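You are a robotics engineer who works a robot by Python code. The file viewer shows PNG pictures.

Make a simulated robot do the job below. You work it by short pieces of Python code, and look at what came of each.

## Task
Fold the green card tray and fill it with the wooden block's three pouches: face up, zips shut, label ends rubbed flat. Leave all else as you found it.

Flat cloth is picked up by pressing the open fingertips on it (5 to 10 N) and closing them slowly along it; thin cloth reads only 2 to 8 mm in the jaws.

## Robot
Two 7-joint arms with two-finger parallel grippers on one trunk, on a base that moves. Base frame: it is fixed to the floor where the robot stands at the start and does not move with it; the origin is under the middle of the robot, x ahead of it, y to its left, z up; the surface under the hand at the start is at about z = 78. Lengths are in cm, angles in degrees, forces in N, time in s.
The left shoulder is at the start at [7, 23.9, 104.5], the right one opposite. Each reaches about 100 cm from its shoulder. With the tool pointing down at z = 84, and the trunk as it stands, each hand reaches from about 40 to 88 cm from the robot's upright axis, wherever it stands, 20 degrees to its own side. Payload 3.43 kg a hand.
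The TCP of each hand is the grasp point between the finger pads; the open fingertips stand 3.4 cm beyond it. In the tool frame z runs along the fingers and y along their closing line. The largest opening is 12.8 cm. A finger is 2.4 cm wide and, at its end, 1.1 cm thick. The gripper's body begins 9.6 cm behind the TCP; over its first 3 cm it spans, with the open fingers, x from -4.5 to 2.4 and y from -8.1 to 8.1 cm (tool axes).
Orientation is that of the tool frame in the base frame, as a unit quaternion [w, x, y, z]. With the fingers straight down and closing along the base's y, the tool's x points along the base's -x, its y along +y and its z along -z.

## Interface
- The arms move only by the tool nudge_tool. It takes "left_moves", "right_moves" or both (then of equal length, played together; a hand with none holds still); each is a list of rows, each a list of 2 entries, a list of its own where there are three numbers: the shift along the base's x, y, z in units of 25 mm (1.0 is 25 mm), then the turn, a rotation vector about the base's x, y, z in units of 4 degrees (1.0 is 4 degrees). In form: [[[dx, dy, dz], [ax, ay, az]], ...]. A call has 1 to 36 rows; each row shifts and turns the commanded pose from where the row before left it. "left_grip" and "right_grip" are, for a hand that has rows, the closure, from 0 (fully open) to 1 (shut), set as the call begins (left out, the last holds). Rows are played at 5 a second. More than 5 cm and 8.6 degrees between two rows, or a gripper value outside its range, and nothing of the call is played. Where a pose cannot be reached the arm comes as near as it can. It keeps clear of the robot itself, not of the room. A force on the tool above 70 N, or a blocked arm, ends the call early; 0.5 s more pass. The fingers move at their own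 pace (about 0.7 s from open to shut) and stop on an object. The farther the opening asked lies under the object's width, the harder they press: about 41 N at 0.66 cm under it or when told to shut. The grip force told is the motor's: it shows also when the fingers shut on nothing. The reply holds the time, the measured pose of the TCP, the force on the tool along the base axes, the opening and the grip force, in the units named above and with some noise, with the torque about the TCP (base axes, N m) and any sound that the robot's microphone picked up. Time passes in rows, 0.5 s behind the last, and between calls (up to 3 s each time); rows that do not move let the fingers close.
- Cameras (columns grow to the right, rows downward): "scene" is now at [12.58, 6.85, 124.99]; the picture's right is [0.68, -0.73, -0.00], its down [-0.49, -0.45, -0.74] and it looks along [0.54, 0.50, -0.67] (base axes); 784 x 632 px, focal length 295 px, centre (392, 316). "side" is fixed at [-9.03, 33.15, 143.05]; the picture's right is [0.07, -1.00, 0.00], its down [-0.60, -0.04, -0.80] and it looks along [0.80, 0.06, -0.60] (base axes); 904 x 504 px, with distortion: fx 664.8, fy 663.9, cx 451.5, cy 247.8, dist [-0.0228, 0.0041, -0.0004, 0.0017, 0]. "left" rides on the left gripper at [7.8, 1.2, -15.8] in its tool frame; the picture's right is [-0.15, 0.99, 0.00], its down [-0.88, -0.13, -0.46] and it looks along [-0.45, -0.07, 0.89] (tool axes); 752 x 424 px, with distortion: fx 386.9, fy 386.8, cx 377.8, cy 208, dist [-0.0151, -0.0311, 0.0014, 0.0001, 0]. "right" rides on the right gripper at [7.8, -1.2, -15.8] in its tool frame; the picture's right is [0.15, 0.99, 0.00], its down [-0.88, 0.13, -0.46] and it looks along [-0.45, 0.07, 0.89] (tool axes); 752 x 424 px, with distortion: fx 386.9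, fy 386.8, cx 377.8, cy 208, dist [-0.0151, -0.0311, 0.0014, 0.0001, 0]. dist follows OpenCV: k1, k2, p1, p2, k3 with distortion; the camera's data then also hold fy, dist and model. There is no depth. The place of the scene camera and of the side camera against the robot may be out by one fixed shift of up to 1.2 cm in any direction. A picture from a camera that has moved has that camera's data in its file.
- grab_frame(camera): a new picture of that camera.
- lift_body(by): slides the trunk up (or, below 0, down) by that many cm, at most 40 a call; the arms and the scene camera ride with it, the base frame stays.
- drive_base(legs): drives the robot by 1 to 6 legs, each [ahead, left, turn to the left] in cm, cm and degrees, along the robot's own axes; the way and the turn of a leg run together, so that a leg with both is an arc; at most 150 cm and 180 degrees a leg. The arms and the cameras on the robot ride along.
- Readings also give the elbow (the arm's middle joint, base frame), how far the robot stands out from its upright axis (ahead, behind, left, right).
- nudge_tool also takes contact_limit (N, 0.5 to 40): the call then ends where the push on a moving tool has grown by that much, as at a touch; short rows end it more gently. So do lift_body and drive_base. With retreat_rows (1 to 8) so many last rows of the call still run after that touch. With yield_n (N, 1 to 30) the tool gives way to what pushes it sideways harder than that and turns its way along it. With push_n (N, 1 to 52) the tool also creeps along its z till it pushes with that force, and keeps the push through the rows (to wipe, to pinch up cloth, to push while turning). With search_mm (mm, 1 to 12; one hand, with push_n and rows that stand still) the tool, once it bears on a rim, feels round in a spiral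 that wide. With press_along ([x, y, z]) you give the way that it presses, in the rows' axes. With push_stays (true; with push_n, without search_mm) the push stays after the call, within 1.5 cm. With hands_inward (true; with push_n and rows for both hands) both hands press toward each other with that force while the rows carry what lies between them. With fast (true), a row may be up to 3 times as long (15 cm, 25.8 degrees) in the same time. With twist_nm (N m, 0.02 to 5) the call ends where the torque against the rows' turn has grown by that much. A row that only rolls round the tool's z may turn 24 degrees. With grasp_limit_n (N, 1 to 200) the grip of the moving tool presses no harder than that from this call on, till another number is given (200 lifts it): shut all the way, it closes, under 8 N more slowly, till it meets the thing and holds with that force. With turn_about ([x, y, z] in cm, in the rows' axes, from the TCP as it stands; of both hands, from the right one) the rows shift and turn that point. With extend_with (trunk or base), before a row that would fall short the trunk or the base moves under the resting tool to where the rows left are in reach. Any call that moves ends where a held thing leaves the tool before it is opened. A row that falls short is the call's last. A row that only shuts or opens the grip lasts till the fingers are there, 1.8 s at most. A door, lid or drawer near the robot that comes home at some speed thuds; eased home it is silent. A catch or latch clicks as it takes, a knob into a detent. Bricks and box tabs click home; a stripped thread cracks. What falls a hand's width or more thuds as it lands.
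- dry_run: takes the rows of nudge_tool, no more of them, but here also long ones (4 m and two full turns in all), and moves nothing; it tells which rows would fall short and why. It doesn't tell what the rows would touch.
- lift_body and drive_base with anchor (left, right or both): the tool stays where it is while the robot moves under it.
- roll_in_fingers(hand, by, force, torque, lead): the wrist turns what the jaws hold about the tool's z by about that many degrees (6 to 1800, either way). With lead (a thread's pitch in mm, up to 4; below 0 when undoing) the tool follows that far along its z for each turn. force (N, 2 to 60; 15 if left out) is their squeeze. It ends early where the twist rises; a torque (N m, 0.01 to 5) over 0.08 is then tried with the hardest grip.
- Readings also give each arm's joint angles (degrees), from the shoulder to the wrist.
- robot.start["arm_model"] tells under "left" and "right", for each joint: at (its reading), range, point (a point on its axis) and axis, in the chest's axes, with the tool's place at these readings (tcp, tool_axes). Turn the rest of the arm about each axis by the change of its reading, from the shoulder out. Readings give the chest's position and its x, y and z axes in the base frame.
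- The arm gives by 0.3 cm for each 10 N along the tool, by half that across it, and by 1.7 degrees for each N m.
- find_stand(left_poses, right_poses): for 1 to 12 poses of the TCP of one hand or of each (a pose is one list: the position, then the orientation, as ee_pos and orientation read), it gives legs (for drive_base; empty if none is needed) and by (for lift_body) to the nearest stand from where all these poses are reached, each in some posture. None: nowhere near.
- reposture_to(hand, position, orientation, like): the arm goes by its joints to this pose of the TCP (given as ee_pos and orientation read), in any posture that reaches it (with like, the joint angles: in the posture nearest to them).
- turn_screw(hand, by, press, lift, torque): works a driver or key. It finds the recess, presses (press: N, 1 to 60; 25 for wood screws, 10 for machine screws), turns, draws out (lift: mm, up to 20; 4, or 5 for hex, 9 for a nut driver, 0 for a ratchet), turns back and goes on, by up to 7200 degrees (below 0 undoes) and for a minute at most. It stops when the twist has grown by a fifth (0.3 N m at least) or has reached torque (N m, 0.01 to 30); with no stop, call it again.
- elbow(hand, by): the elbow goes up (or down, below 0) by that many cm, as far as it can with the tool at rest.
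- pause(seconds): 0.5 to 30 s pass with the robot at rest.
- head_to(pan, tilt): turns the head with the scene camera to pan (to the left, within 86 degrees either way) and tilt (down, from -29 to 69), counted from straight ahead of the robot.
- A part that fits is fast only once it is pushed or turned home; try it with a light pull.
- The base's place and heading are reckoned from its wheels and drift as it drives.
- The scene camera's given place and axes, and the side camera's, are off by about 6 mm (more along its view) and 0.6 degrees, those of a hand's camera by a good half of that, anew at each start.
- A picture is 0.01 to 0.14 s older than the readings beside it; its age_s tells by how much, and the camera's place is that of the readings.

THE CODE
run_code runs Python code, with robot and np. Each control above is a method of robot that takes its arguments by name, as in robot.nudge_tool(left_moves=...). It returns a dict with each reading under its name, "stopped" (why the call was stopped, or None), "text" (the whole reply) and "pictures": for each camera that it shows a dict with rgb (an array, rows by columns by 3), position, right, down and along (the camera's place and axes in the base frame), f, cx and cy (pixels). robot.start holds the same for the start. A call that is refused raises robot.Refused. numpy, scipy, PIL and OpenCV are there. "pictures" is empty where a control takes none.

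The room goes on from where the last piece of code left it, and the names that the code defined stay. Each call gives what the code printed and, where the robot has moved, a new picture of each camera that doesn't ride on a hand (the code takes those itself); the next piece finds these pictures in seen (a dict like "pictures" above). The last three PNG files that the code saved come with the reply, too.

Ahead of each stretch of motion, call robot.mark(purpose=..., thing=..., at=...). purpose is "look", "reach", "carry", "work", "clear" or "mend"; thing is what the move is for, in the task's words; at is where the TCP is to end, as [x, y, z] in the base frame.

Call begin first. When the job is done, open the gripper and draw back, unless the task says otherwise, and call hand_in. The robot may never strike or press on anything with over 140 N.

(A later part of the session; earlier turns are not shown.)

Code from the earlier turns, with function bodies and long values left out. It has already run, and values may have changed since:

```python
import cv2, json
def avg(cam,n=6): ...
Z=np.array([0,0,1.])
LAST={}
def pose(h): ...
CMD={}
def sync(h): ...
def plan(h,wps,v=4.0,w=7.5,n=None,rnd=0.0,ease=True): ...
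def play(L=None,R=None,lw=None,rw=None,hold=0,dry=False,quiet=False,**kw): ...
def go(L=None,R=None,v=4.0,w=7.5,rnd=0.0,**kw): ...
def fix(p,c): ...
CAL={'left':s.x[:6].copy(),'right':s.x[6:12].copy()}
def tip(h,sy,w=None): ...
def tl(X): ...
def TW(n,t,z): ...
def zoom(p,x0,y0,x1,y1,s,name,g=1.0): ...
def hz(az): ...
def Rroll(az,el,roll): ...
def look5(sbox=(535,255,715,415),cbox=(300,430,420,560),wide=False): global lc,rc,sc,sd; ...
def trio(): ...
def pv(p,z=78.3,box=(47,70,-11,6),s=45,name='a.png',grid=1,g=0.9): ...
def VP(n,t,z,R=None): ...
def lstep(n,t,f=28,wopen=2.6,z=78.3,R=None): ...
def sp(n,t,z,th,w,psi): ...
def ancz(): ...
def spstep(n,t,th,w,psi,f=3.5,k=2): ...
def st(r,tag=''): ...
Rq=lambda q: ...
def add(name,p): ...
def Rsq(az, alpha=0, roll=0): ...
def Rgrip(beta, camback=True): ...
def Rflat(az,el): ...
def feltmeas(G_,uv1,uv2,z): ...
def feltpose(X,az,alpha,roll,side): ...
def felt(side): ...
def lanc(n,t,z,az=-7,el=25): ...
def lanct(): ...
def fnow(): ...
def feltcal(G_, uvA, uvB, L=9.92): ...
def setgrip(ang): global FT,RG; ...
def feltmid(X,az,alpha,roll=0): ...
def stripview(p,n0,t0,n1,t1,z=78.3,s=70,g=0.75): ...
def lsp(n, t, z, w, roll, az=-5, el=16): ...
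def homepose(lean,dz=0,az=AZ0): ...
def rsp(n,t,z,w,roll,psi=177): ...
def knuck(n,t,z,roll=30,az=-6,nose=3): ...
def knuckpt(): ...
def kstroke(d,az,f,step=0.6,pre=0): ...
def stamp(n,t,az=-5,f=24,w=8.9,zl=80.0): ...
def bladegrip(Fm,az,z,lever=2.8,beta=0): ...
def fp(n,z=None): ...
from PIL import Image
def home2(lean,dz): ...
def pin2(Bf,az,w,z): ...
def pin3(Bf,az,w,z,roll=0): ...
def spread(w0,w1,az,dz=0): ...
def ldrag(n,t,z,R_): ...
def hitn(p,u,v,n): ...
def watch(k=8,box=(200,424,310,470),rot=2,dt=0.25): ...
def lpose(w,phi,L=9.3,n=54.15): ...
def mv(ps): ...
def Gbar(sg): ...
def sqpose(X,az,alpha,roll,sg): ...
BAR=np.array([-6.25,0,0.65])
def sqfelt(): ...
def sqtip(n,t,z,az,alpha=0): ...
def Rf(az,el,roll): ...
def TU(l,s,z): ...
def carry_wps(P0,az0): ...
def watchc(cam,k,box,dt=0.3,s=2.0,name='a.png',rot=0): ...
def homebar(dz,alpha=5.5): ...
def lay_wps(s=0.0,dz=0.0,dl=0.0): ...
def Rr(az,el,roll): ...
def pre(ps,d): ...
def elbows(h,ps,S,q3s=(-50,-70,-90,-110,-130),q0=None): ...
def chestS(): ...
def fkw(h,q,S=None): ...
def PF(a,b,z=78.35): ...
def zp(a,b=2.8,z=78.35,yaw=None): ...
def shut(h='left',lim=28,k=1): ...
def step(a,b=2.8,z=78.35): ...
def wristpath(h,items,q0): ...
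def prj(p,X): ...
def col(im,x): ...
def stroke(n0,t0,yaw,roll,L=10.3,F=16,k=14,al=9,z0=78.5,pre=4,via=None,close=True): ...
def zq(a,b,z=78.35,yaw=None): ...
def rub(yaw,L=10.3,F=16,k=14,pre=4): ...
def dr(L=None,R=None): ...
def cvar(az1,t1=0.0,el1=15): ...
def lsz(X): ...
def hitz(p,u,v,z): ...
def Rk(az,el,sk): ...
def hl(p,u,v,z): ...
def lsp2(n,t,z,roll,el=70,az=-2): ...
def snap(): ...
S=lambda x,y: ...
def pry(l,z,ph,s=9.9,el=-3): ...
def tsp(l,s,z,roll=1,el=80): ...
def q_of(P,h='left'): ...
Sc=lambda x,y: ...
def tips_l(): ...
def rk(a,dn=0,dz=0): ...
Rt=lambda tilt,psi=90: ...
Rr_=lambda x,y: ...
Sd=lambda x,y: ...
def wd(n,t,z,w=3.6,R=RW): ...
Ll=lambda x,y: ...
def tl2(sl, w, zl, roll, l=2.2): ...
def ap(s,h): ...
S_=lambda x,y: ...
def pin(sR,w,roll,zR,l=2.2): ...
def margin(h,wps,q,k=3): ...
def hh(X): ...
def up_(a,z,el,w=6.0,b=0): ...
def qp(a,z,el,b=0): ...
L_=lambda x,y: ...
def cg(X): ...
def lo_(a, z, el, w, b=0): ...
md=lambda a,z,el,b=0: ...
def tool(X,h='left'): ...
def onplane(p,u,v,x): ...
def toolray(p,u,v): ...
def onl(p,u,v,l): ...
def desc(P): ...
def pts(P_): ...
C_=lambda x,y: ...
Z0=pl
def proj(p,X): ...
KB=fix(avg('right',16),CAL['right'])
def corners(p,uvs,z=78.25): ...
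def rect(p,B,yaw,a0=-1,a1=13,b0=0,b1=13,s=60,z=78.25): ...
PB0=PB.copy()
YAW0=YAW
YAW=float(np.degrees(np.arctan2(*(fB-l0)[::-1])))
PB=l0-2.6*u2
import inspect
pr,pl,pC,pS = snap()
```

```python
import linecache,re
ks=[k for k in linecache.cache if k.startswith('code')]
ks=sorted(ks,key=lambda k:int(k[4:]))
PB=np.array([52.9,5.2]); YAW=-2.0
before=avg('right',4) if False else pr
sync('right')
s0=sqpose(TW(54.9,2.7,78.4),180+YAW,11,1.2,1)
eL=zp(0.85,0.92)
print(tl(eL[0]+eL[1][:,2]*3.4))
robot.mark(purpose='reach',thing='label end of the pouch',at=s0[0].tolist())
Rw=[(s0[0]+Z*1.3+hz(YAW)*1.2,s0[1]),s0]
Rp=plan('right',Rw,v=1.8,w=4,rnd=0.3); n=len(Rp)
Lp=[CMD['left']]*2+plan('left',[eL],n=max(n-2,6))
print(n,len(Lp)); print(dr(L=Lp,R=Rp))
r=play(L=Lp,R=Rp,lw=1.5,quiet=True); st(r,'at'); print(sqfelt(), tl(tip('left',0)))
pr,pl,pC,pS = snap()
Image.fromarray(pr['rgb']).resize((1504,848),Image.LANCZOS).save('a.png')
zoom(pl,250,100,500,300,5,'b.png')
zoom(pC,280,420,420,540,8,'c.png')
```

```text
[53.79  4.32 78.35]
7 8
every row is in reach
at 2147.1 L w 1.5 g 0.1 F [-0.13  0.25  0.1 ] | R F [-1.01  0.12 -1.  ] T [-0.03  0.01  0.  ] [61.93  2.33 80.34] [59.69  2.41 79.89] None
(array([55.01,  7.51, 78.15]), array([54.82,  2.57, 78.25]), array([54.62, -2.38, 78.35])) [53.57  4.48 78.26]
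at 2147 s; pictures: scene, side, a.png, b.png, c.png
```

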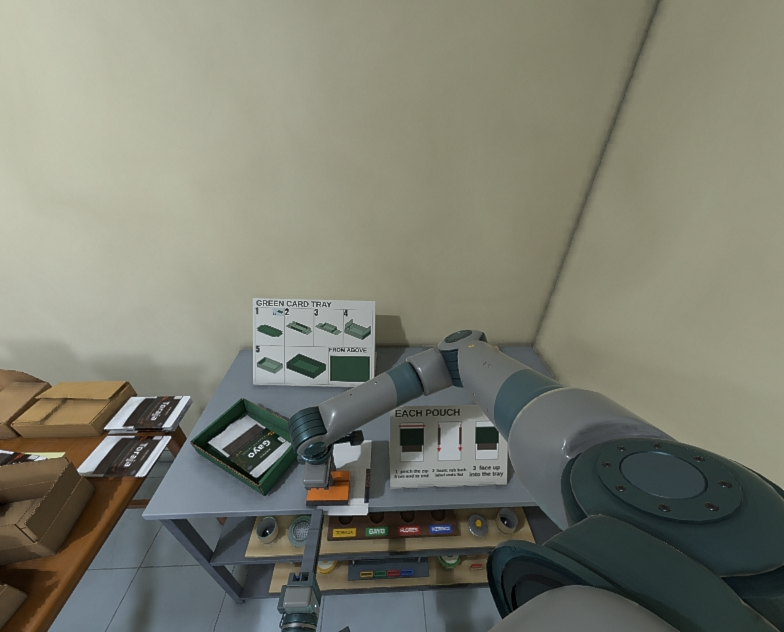

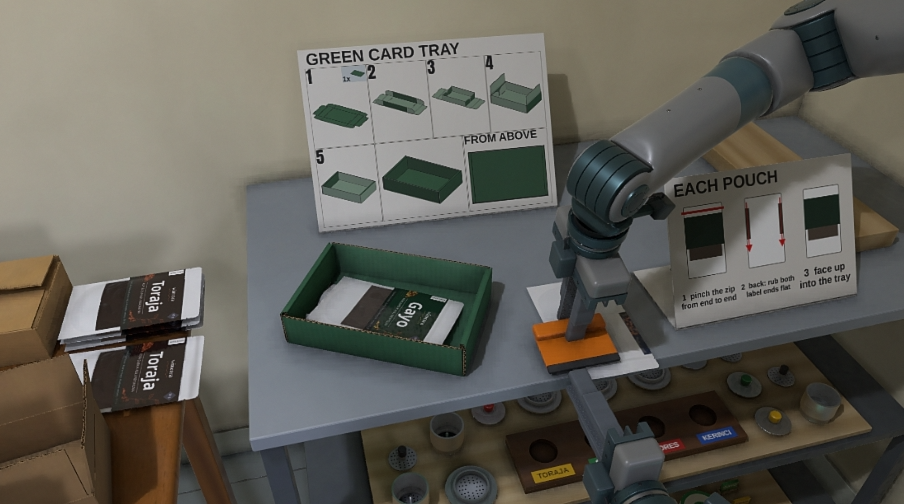

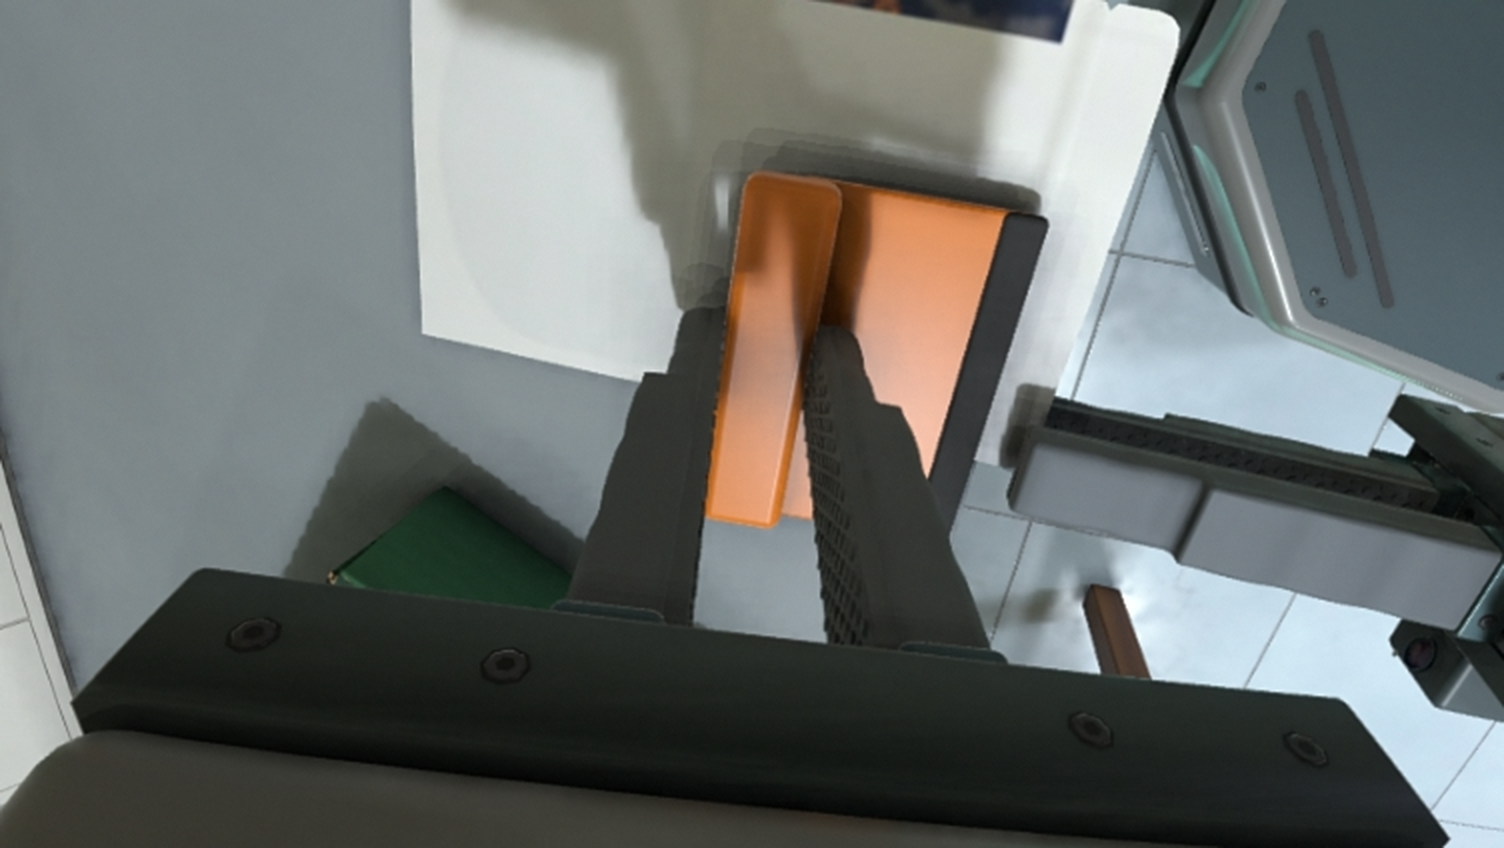

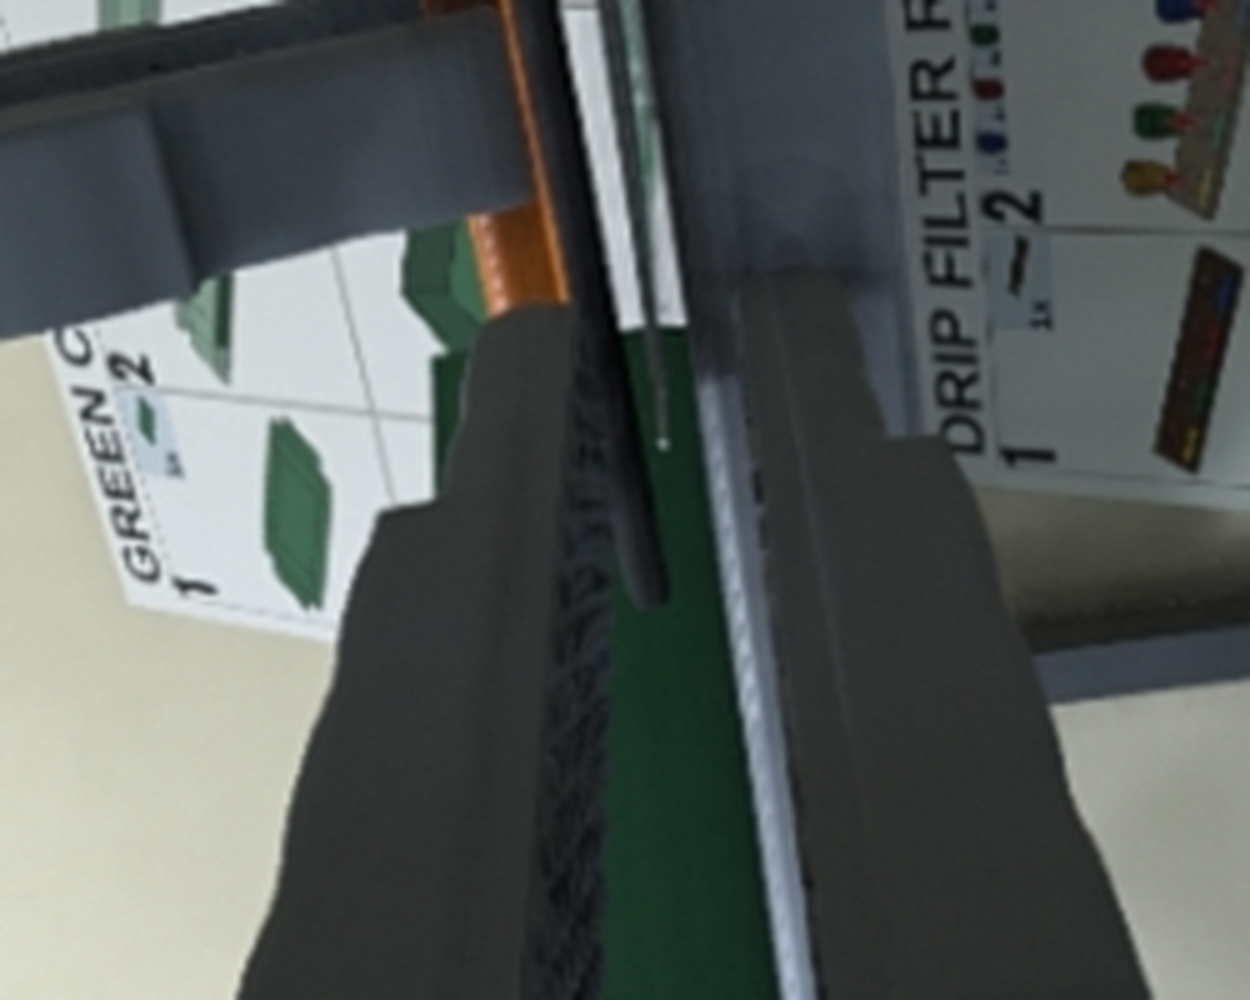

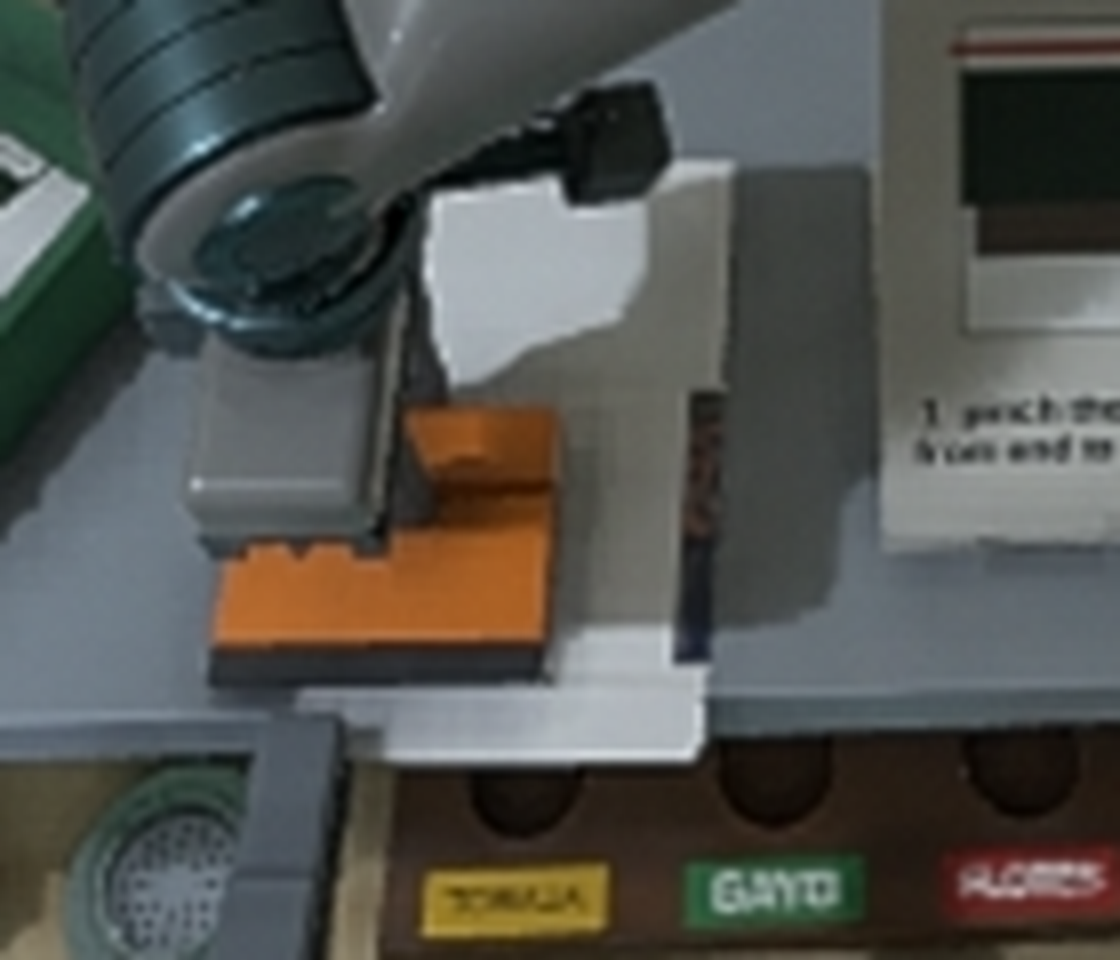

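```python
c=CMD['left']; e=(c[0]+hz(0)*0.25,c[1])
robot.mark(purpose='reach',thing='zip corner of the pouch',at=e[0].tolist())
r=play(L=[e],quiet=True,lw=0,grasp_limit_n=14); st(r,'hold'); print(tl(tip('left',0)))
if r['left_grip_force']<8:
    r=shut(lim=14); st(r,'hold2')
r=rub(YAW,L=10.0,F=18,k=14,pre=4)
c=CMD['right']; robot.mark(purpose='clear',thing='label end of the pouch',at=(c[0]+Z*3.0).tolist())
r2=play(R=[(c[0]+Z*1.5,c[1]),(c[0]+Z*3.0,c[1])],quiet=True); st(r2,'up'); print(sqfelt())
pr,pl,pC,pS = snap()
Image.fromarray(pr['rgb']).resize((1504,848),Image.LANCZOS).save('a.png')
zoom(pr,480,130,752,290,5,'b.png',0.7)
zoom(pC,280,420,420,540,8,'c.png')
```

```text
hold 2147.9 L w 0.16 g 11.5 F [ 0.2  -0.69 -0.3 ] | R F [-0.39  0.75 -0.4 ] T [-0.03  0.01  0.  ] [61.93  2.35 80.33] [59.69  2.42 79.88] None
[53.82  4.39 78.25]
rub 2152.1 L w 0.16 g 11.7 F [-0.41  0.03  1.  ] | R F [-1.69  1.28 15.4 ] T [ 0.28  0.89 -0.01] [71.92  2.25 79.24] [69.64  2.33 78.84] None
(array([64.92,  7.45, 77.29]), array([64.74,  2.5 , 77.34]), array([64.55, -2.44, 77.38]))
up 2153.3 L w 0.16 g 11.1 F [0.75 0.39 0.  ] | R F [-0.    0.32  0.5 ] T [ 0.04 -0.02  0.02] [71.95  1.76 81.57] [69.69  1.83 81.12] None
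(array([65.01,  6.94, 79.4 ]), array([64.82,  1.99, 79.5 ]), array([64.62, -2.95, 79.6 ]))
at 2155 s; pictures: scene, side, a.png, b.png, c.png
```

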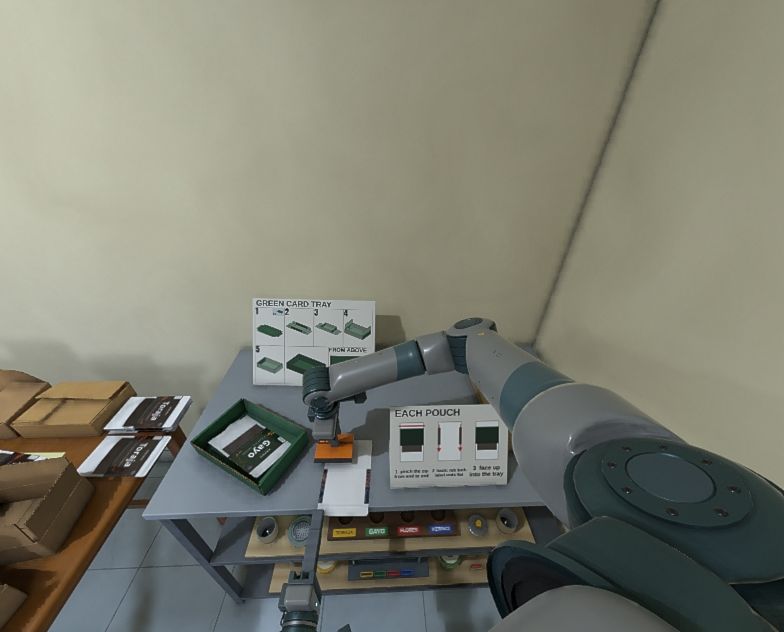

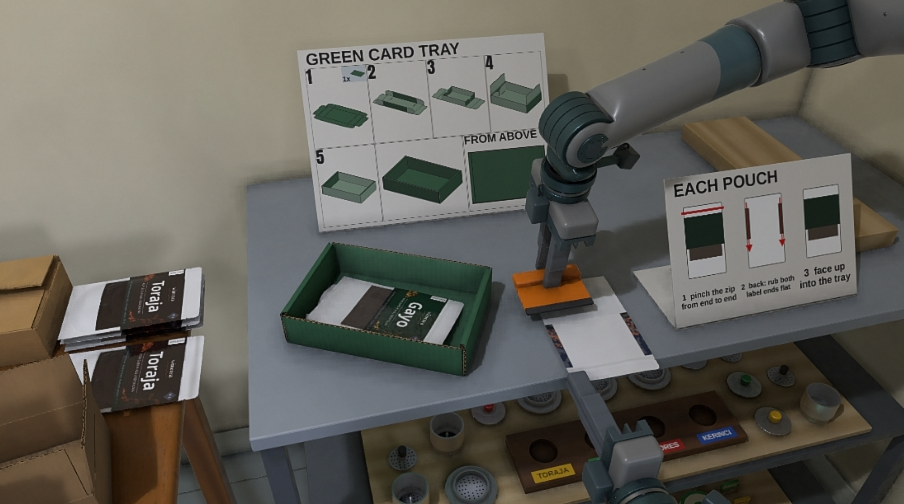

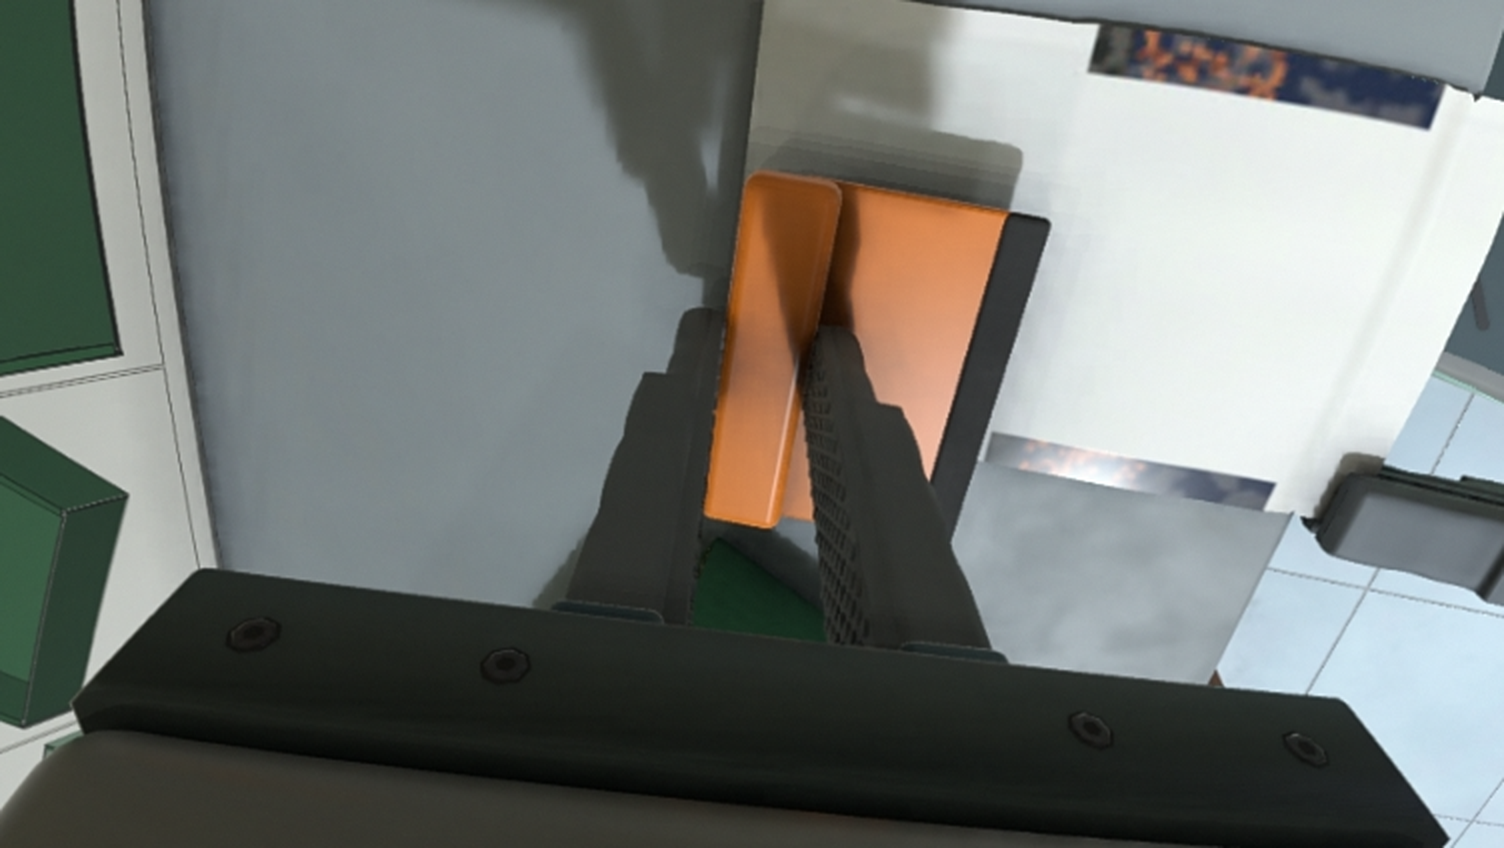

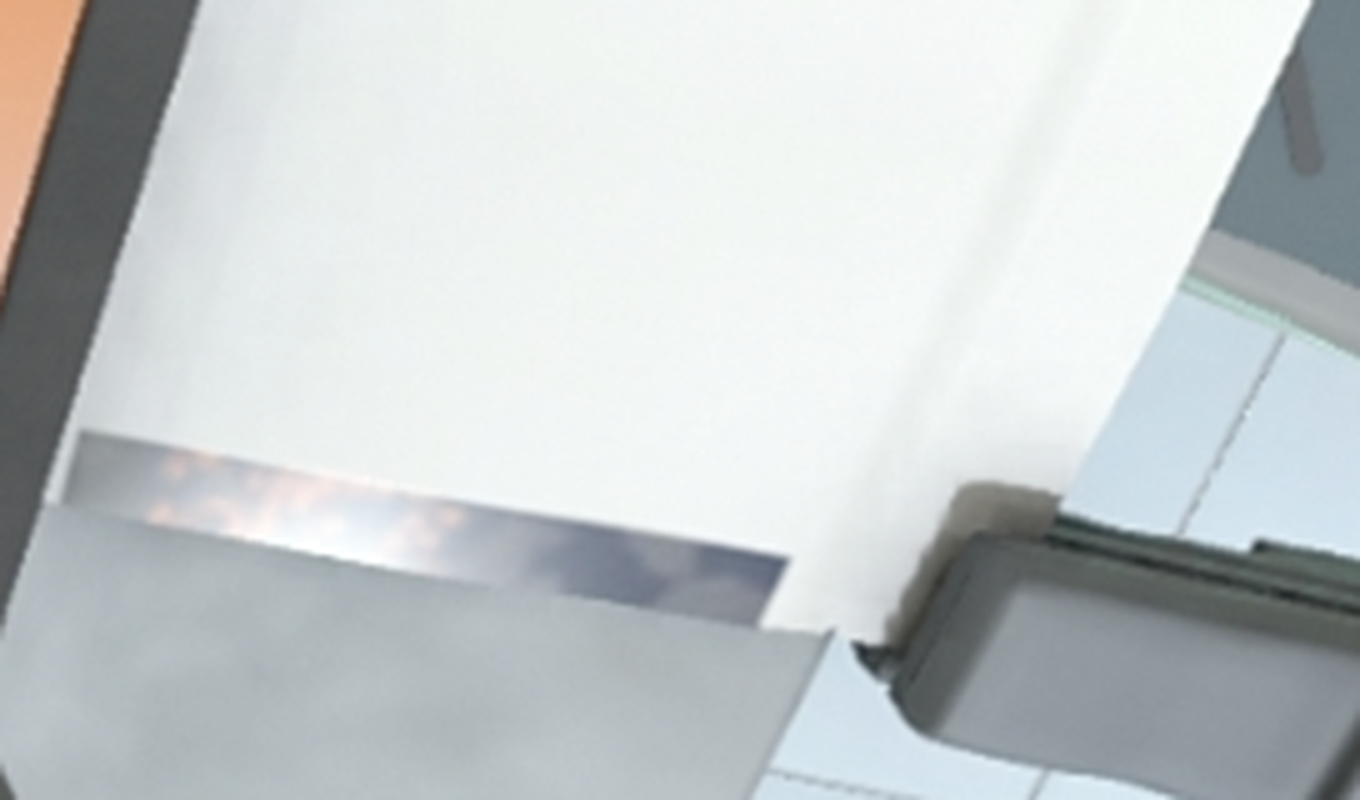

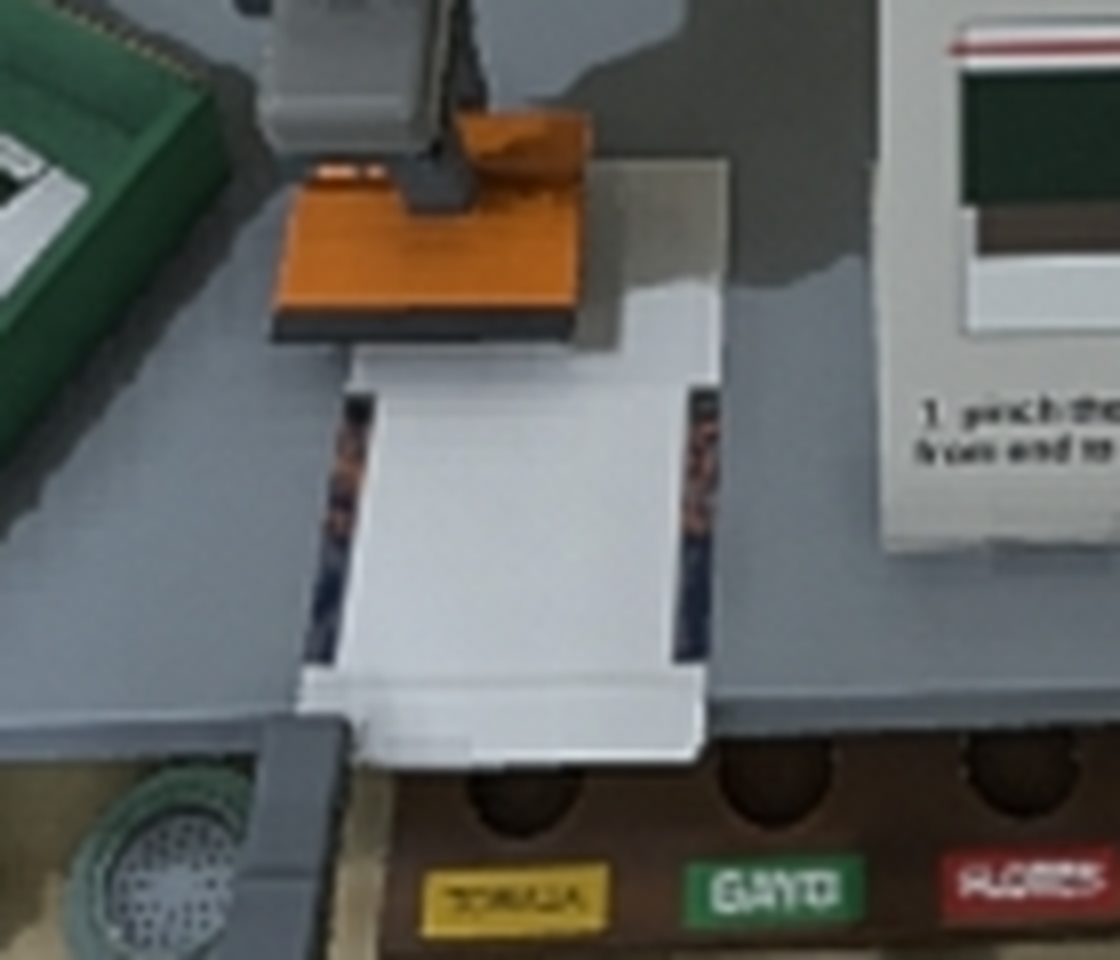

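```python
import glob
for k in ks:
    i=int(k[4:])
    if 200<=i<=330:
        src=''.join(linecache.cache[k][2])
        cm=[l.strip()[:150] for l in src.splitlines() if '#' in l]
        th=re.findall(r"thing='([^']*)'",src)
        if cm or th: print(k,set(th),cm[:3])
print(sorted(glob.glob('*.png'))[:200])
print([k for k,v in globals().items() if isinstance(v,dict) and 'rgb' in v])
```

```text
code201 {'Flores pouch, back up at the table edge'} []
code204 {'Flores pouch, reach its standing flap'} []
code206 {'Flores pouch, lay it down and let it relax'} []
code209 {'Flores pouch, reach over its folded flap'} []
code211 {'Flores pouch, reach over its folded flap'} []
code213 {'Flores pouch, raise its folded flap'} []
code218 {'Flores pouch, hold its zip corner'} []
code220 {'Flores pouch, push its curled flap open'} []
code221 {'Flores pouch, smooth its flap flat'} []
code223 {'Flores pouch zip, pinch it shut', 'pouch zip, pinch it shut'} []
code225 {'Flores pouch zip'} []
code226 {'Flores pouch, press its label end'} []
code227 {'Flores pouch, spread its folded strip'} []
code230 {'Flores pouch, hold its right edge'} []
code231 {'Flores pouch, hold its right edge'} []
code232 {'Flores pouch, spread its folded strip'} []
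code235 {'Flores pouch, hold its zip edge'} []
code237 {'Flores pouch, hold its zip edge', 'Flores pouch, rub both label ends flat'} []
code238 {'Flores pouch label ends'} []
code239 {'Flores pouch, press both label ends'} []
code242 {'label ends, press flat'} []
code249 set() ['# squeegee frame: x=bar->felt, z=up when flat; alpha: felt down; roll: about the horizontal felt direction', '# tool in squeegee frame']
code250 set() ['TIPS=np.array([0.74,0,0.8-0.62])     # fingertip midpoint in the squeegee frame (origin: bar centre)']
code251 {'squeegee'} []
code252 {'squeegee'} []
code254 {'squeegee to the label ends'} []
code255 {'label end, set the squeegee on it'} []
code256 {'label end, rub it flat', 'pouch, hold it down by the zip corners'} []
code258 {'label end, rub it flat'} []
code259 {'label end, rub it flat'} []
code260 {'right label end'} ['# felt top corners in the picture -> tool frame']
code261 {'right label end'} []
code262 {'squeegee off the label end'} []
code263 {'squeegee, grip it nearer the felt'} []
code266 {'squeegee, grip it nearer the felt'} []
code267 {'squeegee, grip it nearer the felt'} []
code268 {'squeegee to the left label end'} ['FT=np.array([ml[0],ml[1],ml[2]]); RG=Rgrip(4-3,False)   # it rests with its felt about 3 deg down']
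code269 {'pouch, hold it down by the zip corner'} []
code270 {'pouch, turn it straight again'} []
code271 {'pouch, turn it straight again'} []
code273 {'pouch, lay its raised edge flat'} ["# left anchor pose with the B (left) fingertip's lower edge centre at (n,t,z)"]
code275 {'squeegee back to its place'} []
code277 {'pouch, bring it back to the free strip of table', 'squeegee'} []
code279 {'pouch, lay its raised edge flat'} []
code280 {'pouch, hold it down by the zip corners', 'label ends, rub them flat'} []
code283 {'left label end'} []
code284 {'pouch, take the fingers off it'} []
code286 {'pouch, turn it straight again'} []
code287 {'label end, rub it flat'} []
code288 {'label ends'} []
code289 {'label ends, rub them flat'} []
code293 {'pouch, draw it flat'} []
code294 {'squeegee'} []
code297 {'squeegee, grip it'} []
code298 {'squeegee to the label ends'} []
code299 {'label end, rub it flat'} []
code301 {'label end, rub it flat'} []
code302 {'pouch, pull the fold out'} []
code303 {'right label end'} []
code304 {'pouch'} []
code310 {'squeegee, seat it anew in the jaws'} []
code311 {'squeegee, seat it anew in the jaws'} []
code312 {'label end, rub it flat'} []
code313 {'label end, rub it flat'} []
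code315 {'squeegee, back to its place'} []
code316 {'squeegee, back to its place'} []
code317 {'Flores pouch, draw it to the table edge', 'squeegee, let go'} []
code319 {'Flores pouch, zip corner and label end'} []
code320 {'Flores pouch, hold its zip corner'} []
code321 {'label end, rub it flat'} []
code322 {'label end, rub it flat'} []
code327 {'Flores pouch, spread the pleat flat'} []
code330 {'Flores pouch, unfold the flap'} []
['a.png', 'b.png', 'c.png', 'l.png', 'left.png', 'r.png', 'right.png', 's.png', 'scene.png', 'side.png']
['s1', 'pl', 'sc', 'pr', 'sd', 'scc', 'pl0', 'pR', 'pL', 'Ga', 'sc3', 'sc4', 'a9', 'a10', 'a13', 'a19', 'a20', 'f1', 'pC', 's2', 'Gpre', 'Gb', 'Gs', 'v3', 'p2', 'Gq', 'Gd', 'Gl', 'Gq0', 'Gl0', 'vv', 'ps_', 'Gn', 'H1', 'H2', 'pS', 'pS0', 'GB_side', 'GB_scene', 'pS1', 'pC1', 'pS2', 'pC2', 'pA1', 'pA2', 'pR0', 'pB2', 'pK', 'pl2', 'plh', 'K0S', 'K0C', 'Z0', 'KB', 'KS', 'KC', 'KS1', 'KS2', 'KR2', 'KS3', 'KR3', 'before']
at 2155 s; pictures: none, as the robot has not moved
```

```python
names=['pK','pl2','plh','Z0','KB','KR2','KR3','before']
ims=[]
for nme in names:
    p=globals()[nme]; im=np.clip(p['rgb'],0,255).astype(np.uint8); print(nme,im.shape,tl(p['position']))
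    im=cv2.resize(im,(752,424)); im=cv2.putText(im.copy(),nme,(10,30),cv2.FONT_HERSHEY_SIMPLEX,1,(255,0,0),2); ims.append(im)
Image.fromarray(np.vstack([np.hstack(ims[i:i+2]) for i in range(0,8,2)])).save('a.png')
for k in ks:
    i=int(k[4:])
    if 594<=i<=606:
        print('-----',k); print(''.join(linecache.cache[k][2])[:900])
```

```text
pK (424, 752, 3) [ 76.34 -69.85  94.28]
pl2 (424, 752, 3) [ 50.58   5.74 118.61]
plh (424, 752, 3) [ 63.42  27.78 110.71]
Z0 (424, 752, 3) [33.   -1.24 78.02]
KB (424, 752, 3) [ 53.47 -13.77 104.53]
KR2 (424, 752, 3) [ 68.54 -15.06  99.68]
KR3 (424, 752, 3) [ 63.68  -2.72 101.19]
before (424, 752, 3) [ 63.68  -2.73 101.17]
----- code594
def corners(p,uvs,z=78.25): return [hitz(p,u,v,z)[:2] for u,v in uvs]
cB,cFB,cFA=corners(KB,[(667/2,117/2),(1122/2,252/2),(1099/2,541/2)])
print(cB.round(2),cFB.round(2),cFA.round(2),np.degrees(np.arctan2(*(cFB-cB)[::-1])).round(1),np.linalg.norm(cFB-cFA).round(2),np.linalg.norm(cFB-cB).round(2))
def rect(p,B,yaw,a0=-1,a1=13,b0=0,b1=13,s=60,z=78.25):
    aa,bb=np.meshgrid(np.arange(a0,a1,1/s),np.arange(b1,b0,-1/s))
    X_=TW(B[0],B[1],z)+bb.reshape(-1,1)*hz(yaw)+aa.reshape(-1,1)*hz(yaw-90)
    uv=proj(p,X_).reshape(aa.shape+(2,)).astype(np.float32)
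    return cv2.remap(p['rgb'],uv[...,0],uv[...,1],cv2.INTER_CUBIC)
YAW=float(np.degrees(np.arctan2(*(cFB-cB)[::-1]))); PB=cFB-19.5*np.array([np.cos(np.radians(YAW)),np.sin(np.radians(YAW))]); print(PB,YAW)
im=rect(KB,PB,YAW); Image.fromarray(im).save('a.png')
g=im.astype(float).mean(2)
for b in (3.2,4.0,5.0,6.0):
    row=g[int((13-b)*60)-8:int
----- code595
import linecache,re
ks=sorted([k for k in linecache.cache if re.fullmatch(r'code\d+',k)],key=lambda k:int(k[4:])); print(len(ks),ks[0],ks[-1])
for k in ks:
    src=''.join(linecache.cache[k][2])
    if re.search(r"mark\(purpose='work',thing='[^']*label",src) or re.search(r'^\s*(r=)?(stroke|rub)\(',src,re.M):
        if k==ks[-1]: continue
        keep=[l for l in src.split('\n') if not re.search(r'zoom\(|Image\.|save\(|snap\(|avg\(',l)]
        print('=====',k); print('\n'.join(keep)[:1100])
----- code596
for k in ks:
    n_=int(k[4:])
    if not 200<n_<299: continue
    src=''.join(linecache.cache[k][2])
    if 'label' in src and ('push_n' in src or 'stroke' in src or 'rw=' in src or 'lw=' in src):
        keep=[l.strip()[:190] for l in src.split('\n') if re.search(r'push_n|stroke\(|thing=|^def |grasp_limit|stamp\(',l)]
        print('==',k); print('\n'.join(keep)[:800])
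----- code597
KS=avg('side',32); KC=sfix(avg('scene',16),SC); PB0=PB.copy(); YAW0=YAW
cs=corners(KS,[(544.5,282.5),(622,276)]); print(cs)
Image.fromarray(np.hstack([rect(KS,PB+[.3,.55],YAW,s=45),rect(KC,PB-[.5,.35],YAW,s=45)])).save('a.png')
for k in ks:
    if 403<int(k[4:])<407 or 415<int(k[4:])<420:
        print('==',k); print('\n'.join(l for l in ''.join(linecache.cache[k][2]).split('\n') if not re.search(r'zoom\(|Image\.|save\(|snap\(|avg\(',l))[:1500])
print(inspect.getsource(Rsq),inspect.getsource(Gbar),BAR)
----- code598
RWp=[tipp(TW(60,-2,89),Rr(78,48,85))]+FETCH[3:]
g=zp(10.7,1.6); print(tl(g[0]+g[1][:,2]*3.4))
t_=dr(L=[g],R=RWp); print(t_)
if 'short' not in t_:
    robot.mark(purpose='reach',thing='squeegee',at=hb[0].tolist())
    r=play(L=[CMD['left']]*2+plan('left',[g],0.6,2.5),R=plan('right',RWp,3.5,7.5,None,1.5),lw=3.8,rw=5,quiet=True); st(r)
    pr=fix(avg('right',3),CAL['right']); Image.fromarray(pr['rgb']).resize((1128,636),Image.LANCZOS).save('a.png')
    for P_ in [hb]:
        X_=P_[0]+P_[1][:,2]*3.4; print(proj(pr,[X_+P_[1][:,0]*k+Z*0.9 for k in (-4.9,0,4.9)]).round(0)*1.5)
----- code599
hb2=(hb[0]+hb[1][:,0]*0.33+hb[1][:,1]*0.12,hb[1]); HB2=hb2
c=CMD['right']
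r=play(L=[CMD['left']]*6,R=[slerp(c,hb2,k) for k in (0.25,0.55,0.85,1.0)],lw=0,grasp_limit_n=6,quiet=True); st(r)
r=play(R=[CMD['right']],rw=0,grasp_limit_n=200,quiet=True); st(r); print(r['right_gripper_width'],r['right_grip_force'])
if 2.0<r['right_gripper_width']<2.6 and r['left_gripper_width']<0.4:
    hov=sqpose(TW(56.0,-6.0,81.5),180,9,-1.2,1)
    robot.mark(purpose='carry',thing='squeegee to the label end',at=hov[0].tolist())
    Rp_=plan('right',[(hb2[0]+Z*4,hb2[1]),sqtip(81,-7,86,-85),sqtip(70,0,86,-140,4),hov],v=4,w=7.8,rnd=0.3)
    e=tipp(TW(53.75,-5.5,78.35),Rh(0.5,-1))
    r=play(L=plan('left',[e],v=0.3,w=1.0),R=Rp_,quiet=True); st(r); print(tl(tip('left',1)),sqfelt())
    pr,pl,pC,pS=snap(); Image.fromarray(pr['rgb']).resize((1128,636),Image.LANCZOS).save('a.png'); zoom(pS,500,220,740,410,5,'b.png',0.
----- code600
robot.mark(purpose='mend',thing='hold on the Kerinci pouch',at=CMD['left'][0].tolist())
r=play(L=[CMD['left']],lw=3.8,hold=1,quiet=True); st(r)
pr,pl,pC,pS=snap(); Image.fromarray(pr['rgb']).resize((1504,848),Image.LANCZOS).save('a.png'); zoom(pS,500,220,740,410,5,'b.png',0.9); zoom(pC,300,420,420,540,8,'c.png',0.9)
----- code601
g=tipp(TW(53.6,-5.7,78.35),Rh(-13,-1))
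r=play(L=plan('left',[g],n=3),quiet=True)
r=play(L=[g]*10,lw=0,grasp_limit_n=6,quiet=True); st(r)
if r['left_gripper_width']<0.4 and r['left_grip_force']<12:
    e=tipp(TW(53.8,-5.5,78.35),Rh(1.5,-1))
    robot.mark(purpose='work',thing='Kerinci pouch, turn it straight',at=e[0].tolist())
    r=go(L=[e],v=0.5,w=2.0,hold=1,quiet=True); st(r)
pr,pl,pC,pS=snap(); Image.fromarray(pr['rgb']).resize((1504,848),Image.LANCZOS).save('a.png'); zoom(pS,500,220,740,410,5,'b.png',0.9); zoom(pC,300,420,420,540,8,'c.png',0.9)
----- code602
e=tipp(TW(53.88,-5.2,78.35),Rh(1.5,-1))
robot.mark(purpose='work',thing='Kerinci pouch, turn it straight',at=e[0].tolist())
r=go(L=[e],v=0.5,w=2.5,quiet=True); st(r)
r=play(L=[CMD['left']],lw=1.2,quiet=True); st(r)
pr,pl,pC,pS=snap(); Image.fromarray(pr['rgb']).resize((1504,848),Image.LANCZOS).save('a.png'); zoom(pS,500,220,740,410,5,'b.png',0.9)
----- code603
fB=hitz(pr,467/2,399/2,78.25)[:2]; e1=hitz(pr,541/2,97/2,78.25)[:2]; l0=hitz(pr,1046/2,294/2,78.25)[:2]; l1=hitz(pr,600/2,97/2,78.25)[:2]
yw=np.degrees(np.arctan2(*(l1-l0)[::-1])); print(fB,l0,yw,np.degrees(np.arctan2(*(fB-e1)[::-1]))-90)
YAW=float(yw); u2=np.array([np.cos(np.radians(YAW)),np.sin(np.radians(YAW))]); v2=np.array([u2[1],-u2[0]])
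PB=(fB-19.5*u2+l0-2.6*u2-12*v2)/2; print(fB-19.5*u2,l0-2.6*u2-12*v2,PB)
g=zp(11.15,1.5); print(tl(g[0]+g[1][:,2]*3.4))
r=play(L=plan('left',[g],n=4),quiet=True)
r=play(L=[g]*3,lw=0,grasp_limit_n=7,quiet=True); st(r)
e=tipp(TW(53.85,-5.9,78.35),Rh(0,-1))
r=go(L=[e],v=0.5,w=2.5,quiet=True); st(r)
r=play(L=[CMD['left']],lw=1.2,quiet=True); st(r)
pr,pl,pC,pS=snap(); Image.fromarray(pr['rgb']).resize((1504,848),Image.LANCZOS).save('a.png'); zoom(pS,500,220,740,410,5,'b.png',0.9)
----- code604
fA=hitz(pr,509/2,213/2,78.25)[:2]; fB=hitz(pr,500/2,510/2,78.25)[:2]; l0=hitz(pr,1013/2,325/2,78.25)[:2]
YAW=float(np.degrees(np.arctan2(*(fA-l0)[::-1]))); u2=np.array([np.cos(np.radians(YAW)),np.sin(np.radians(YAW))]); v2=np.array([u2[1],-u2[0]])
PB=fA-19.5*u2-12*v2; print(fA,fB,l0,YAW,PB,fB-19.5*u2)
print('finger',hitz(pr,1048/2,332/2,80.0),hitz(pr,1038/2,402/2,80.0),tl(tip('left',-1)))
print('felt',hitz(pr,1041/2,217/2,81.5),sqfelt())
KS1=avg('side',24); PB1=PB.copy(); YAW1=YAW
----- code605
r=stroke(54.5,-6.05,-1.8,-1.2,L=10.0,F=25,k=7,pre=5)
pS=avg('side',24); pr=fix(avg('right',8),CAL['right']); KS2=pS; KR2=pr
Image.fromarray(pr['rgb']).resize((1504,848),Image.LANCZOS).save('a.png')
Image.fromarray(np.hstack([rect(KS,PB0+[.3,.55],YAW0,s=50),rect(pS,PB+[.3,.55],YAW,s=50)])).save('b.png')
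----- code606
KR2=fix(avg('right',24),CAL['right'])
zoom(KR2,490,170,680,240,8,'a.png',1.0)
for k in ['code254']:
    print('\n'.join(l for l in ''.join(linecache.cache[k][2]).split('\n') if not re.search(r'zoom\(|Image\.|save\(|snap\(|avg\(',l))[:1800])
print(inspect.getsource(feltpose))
at 2155 s; pictures: a.png
```

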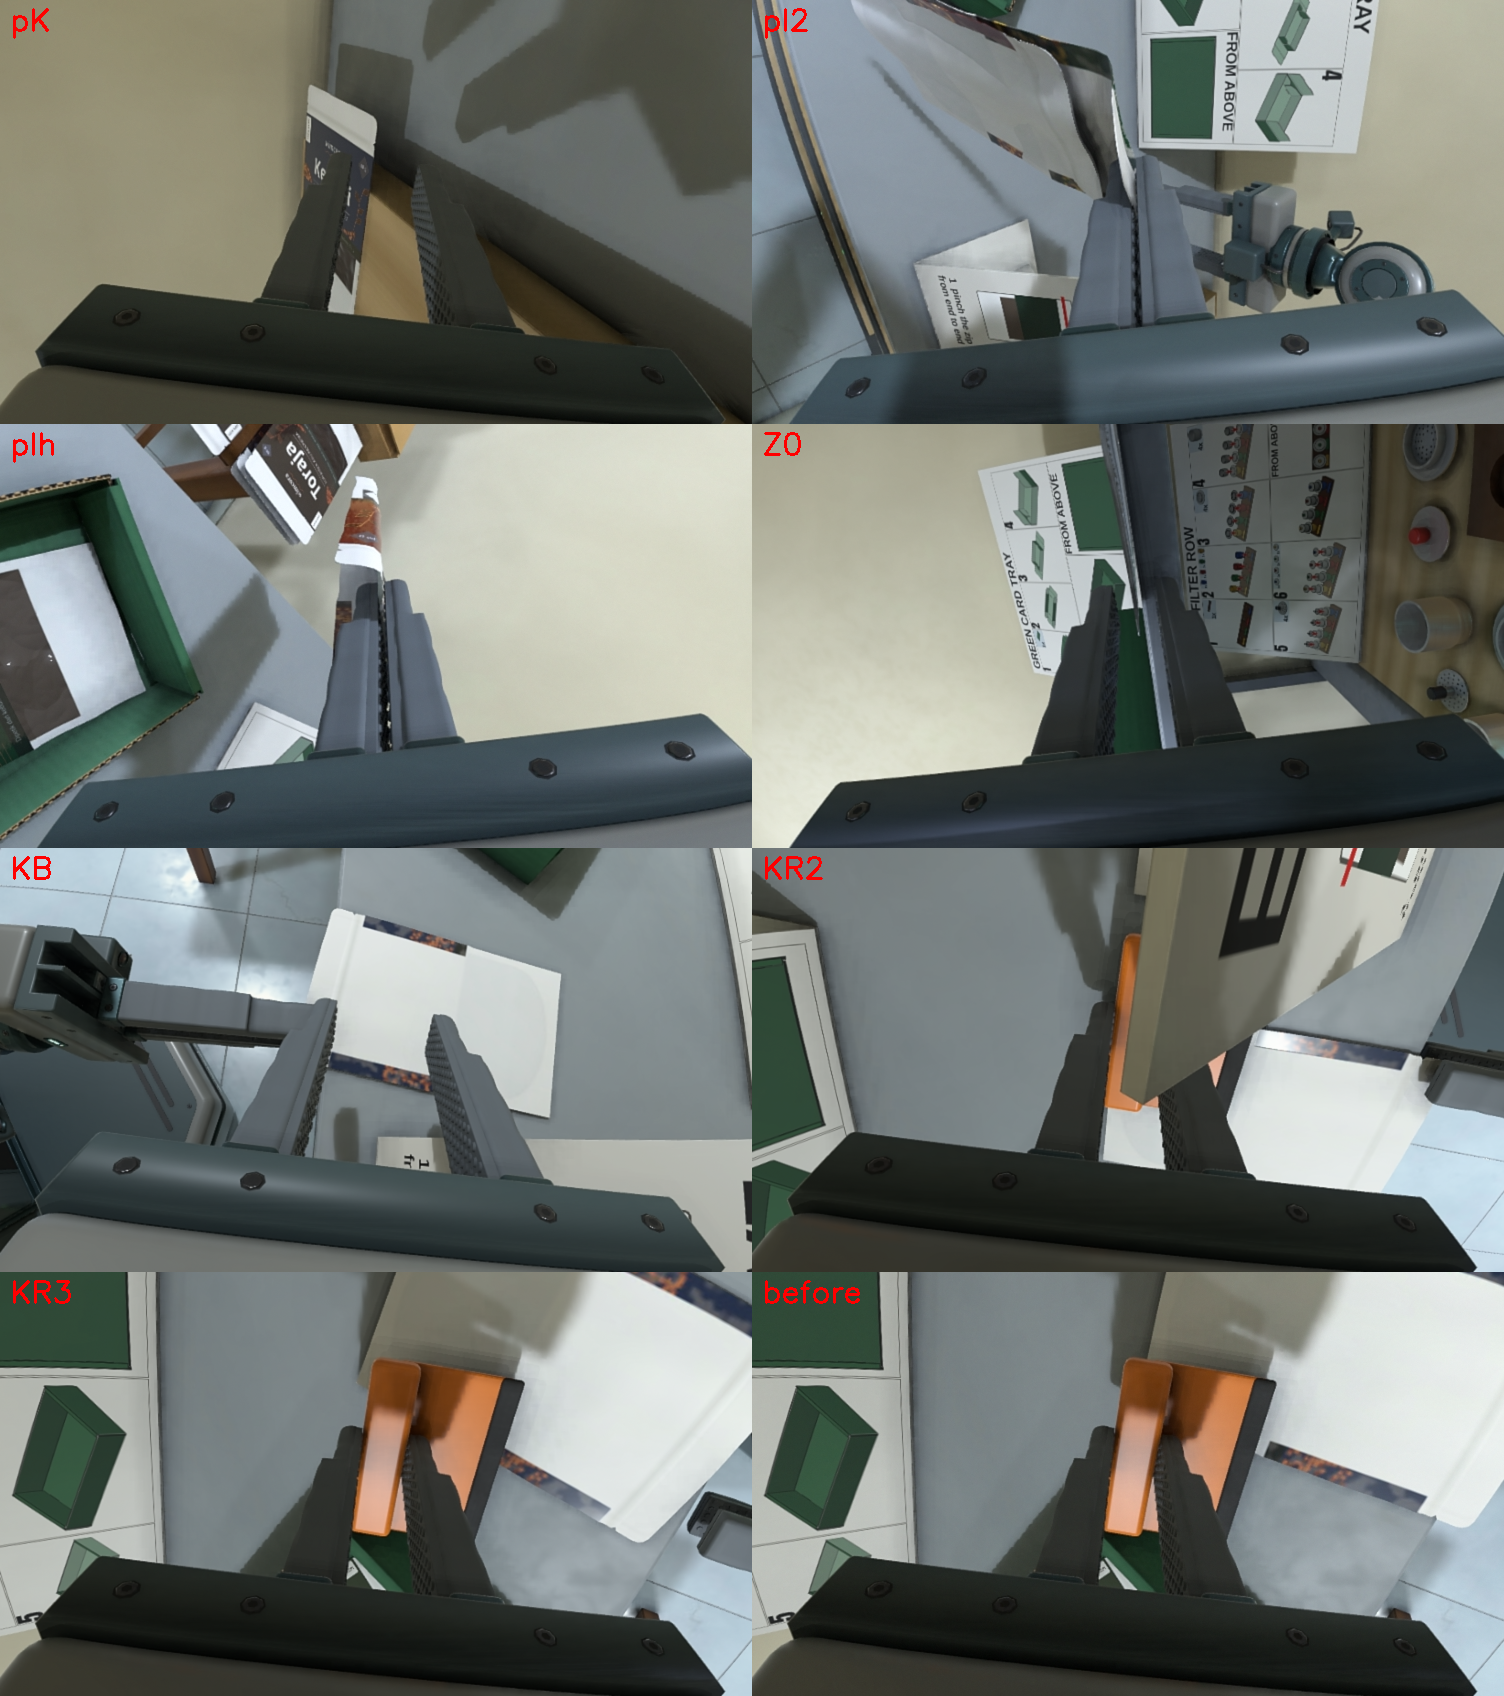

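```python
pr=fix(avg('right',16),CAL['right']); pl=fix(avg('left',8),CAL['left'])
a=rect(KB,PB0,YAW0,s=55); b=rect(pr,PB,YAW,s=55)
Image.fromarray(np.hstack([a,b]).astype(np.uint8)).save('a.png')
f=lambda p:cv2.resize((255*(p['rgb'][0:260,320:440]/255.)**0.6).astype(np.uint8),None,fx=4,fy=4,interpolation=cv2.INTER_CUBIC)
Image.fromarray(np.hstack([f(Z0),f(pl)])).save('b.png')
```

```text
at 2157 s; pictures: a.png, b.png
```

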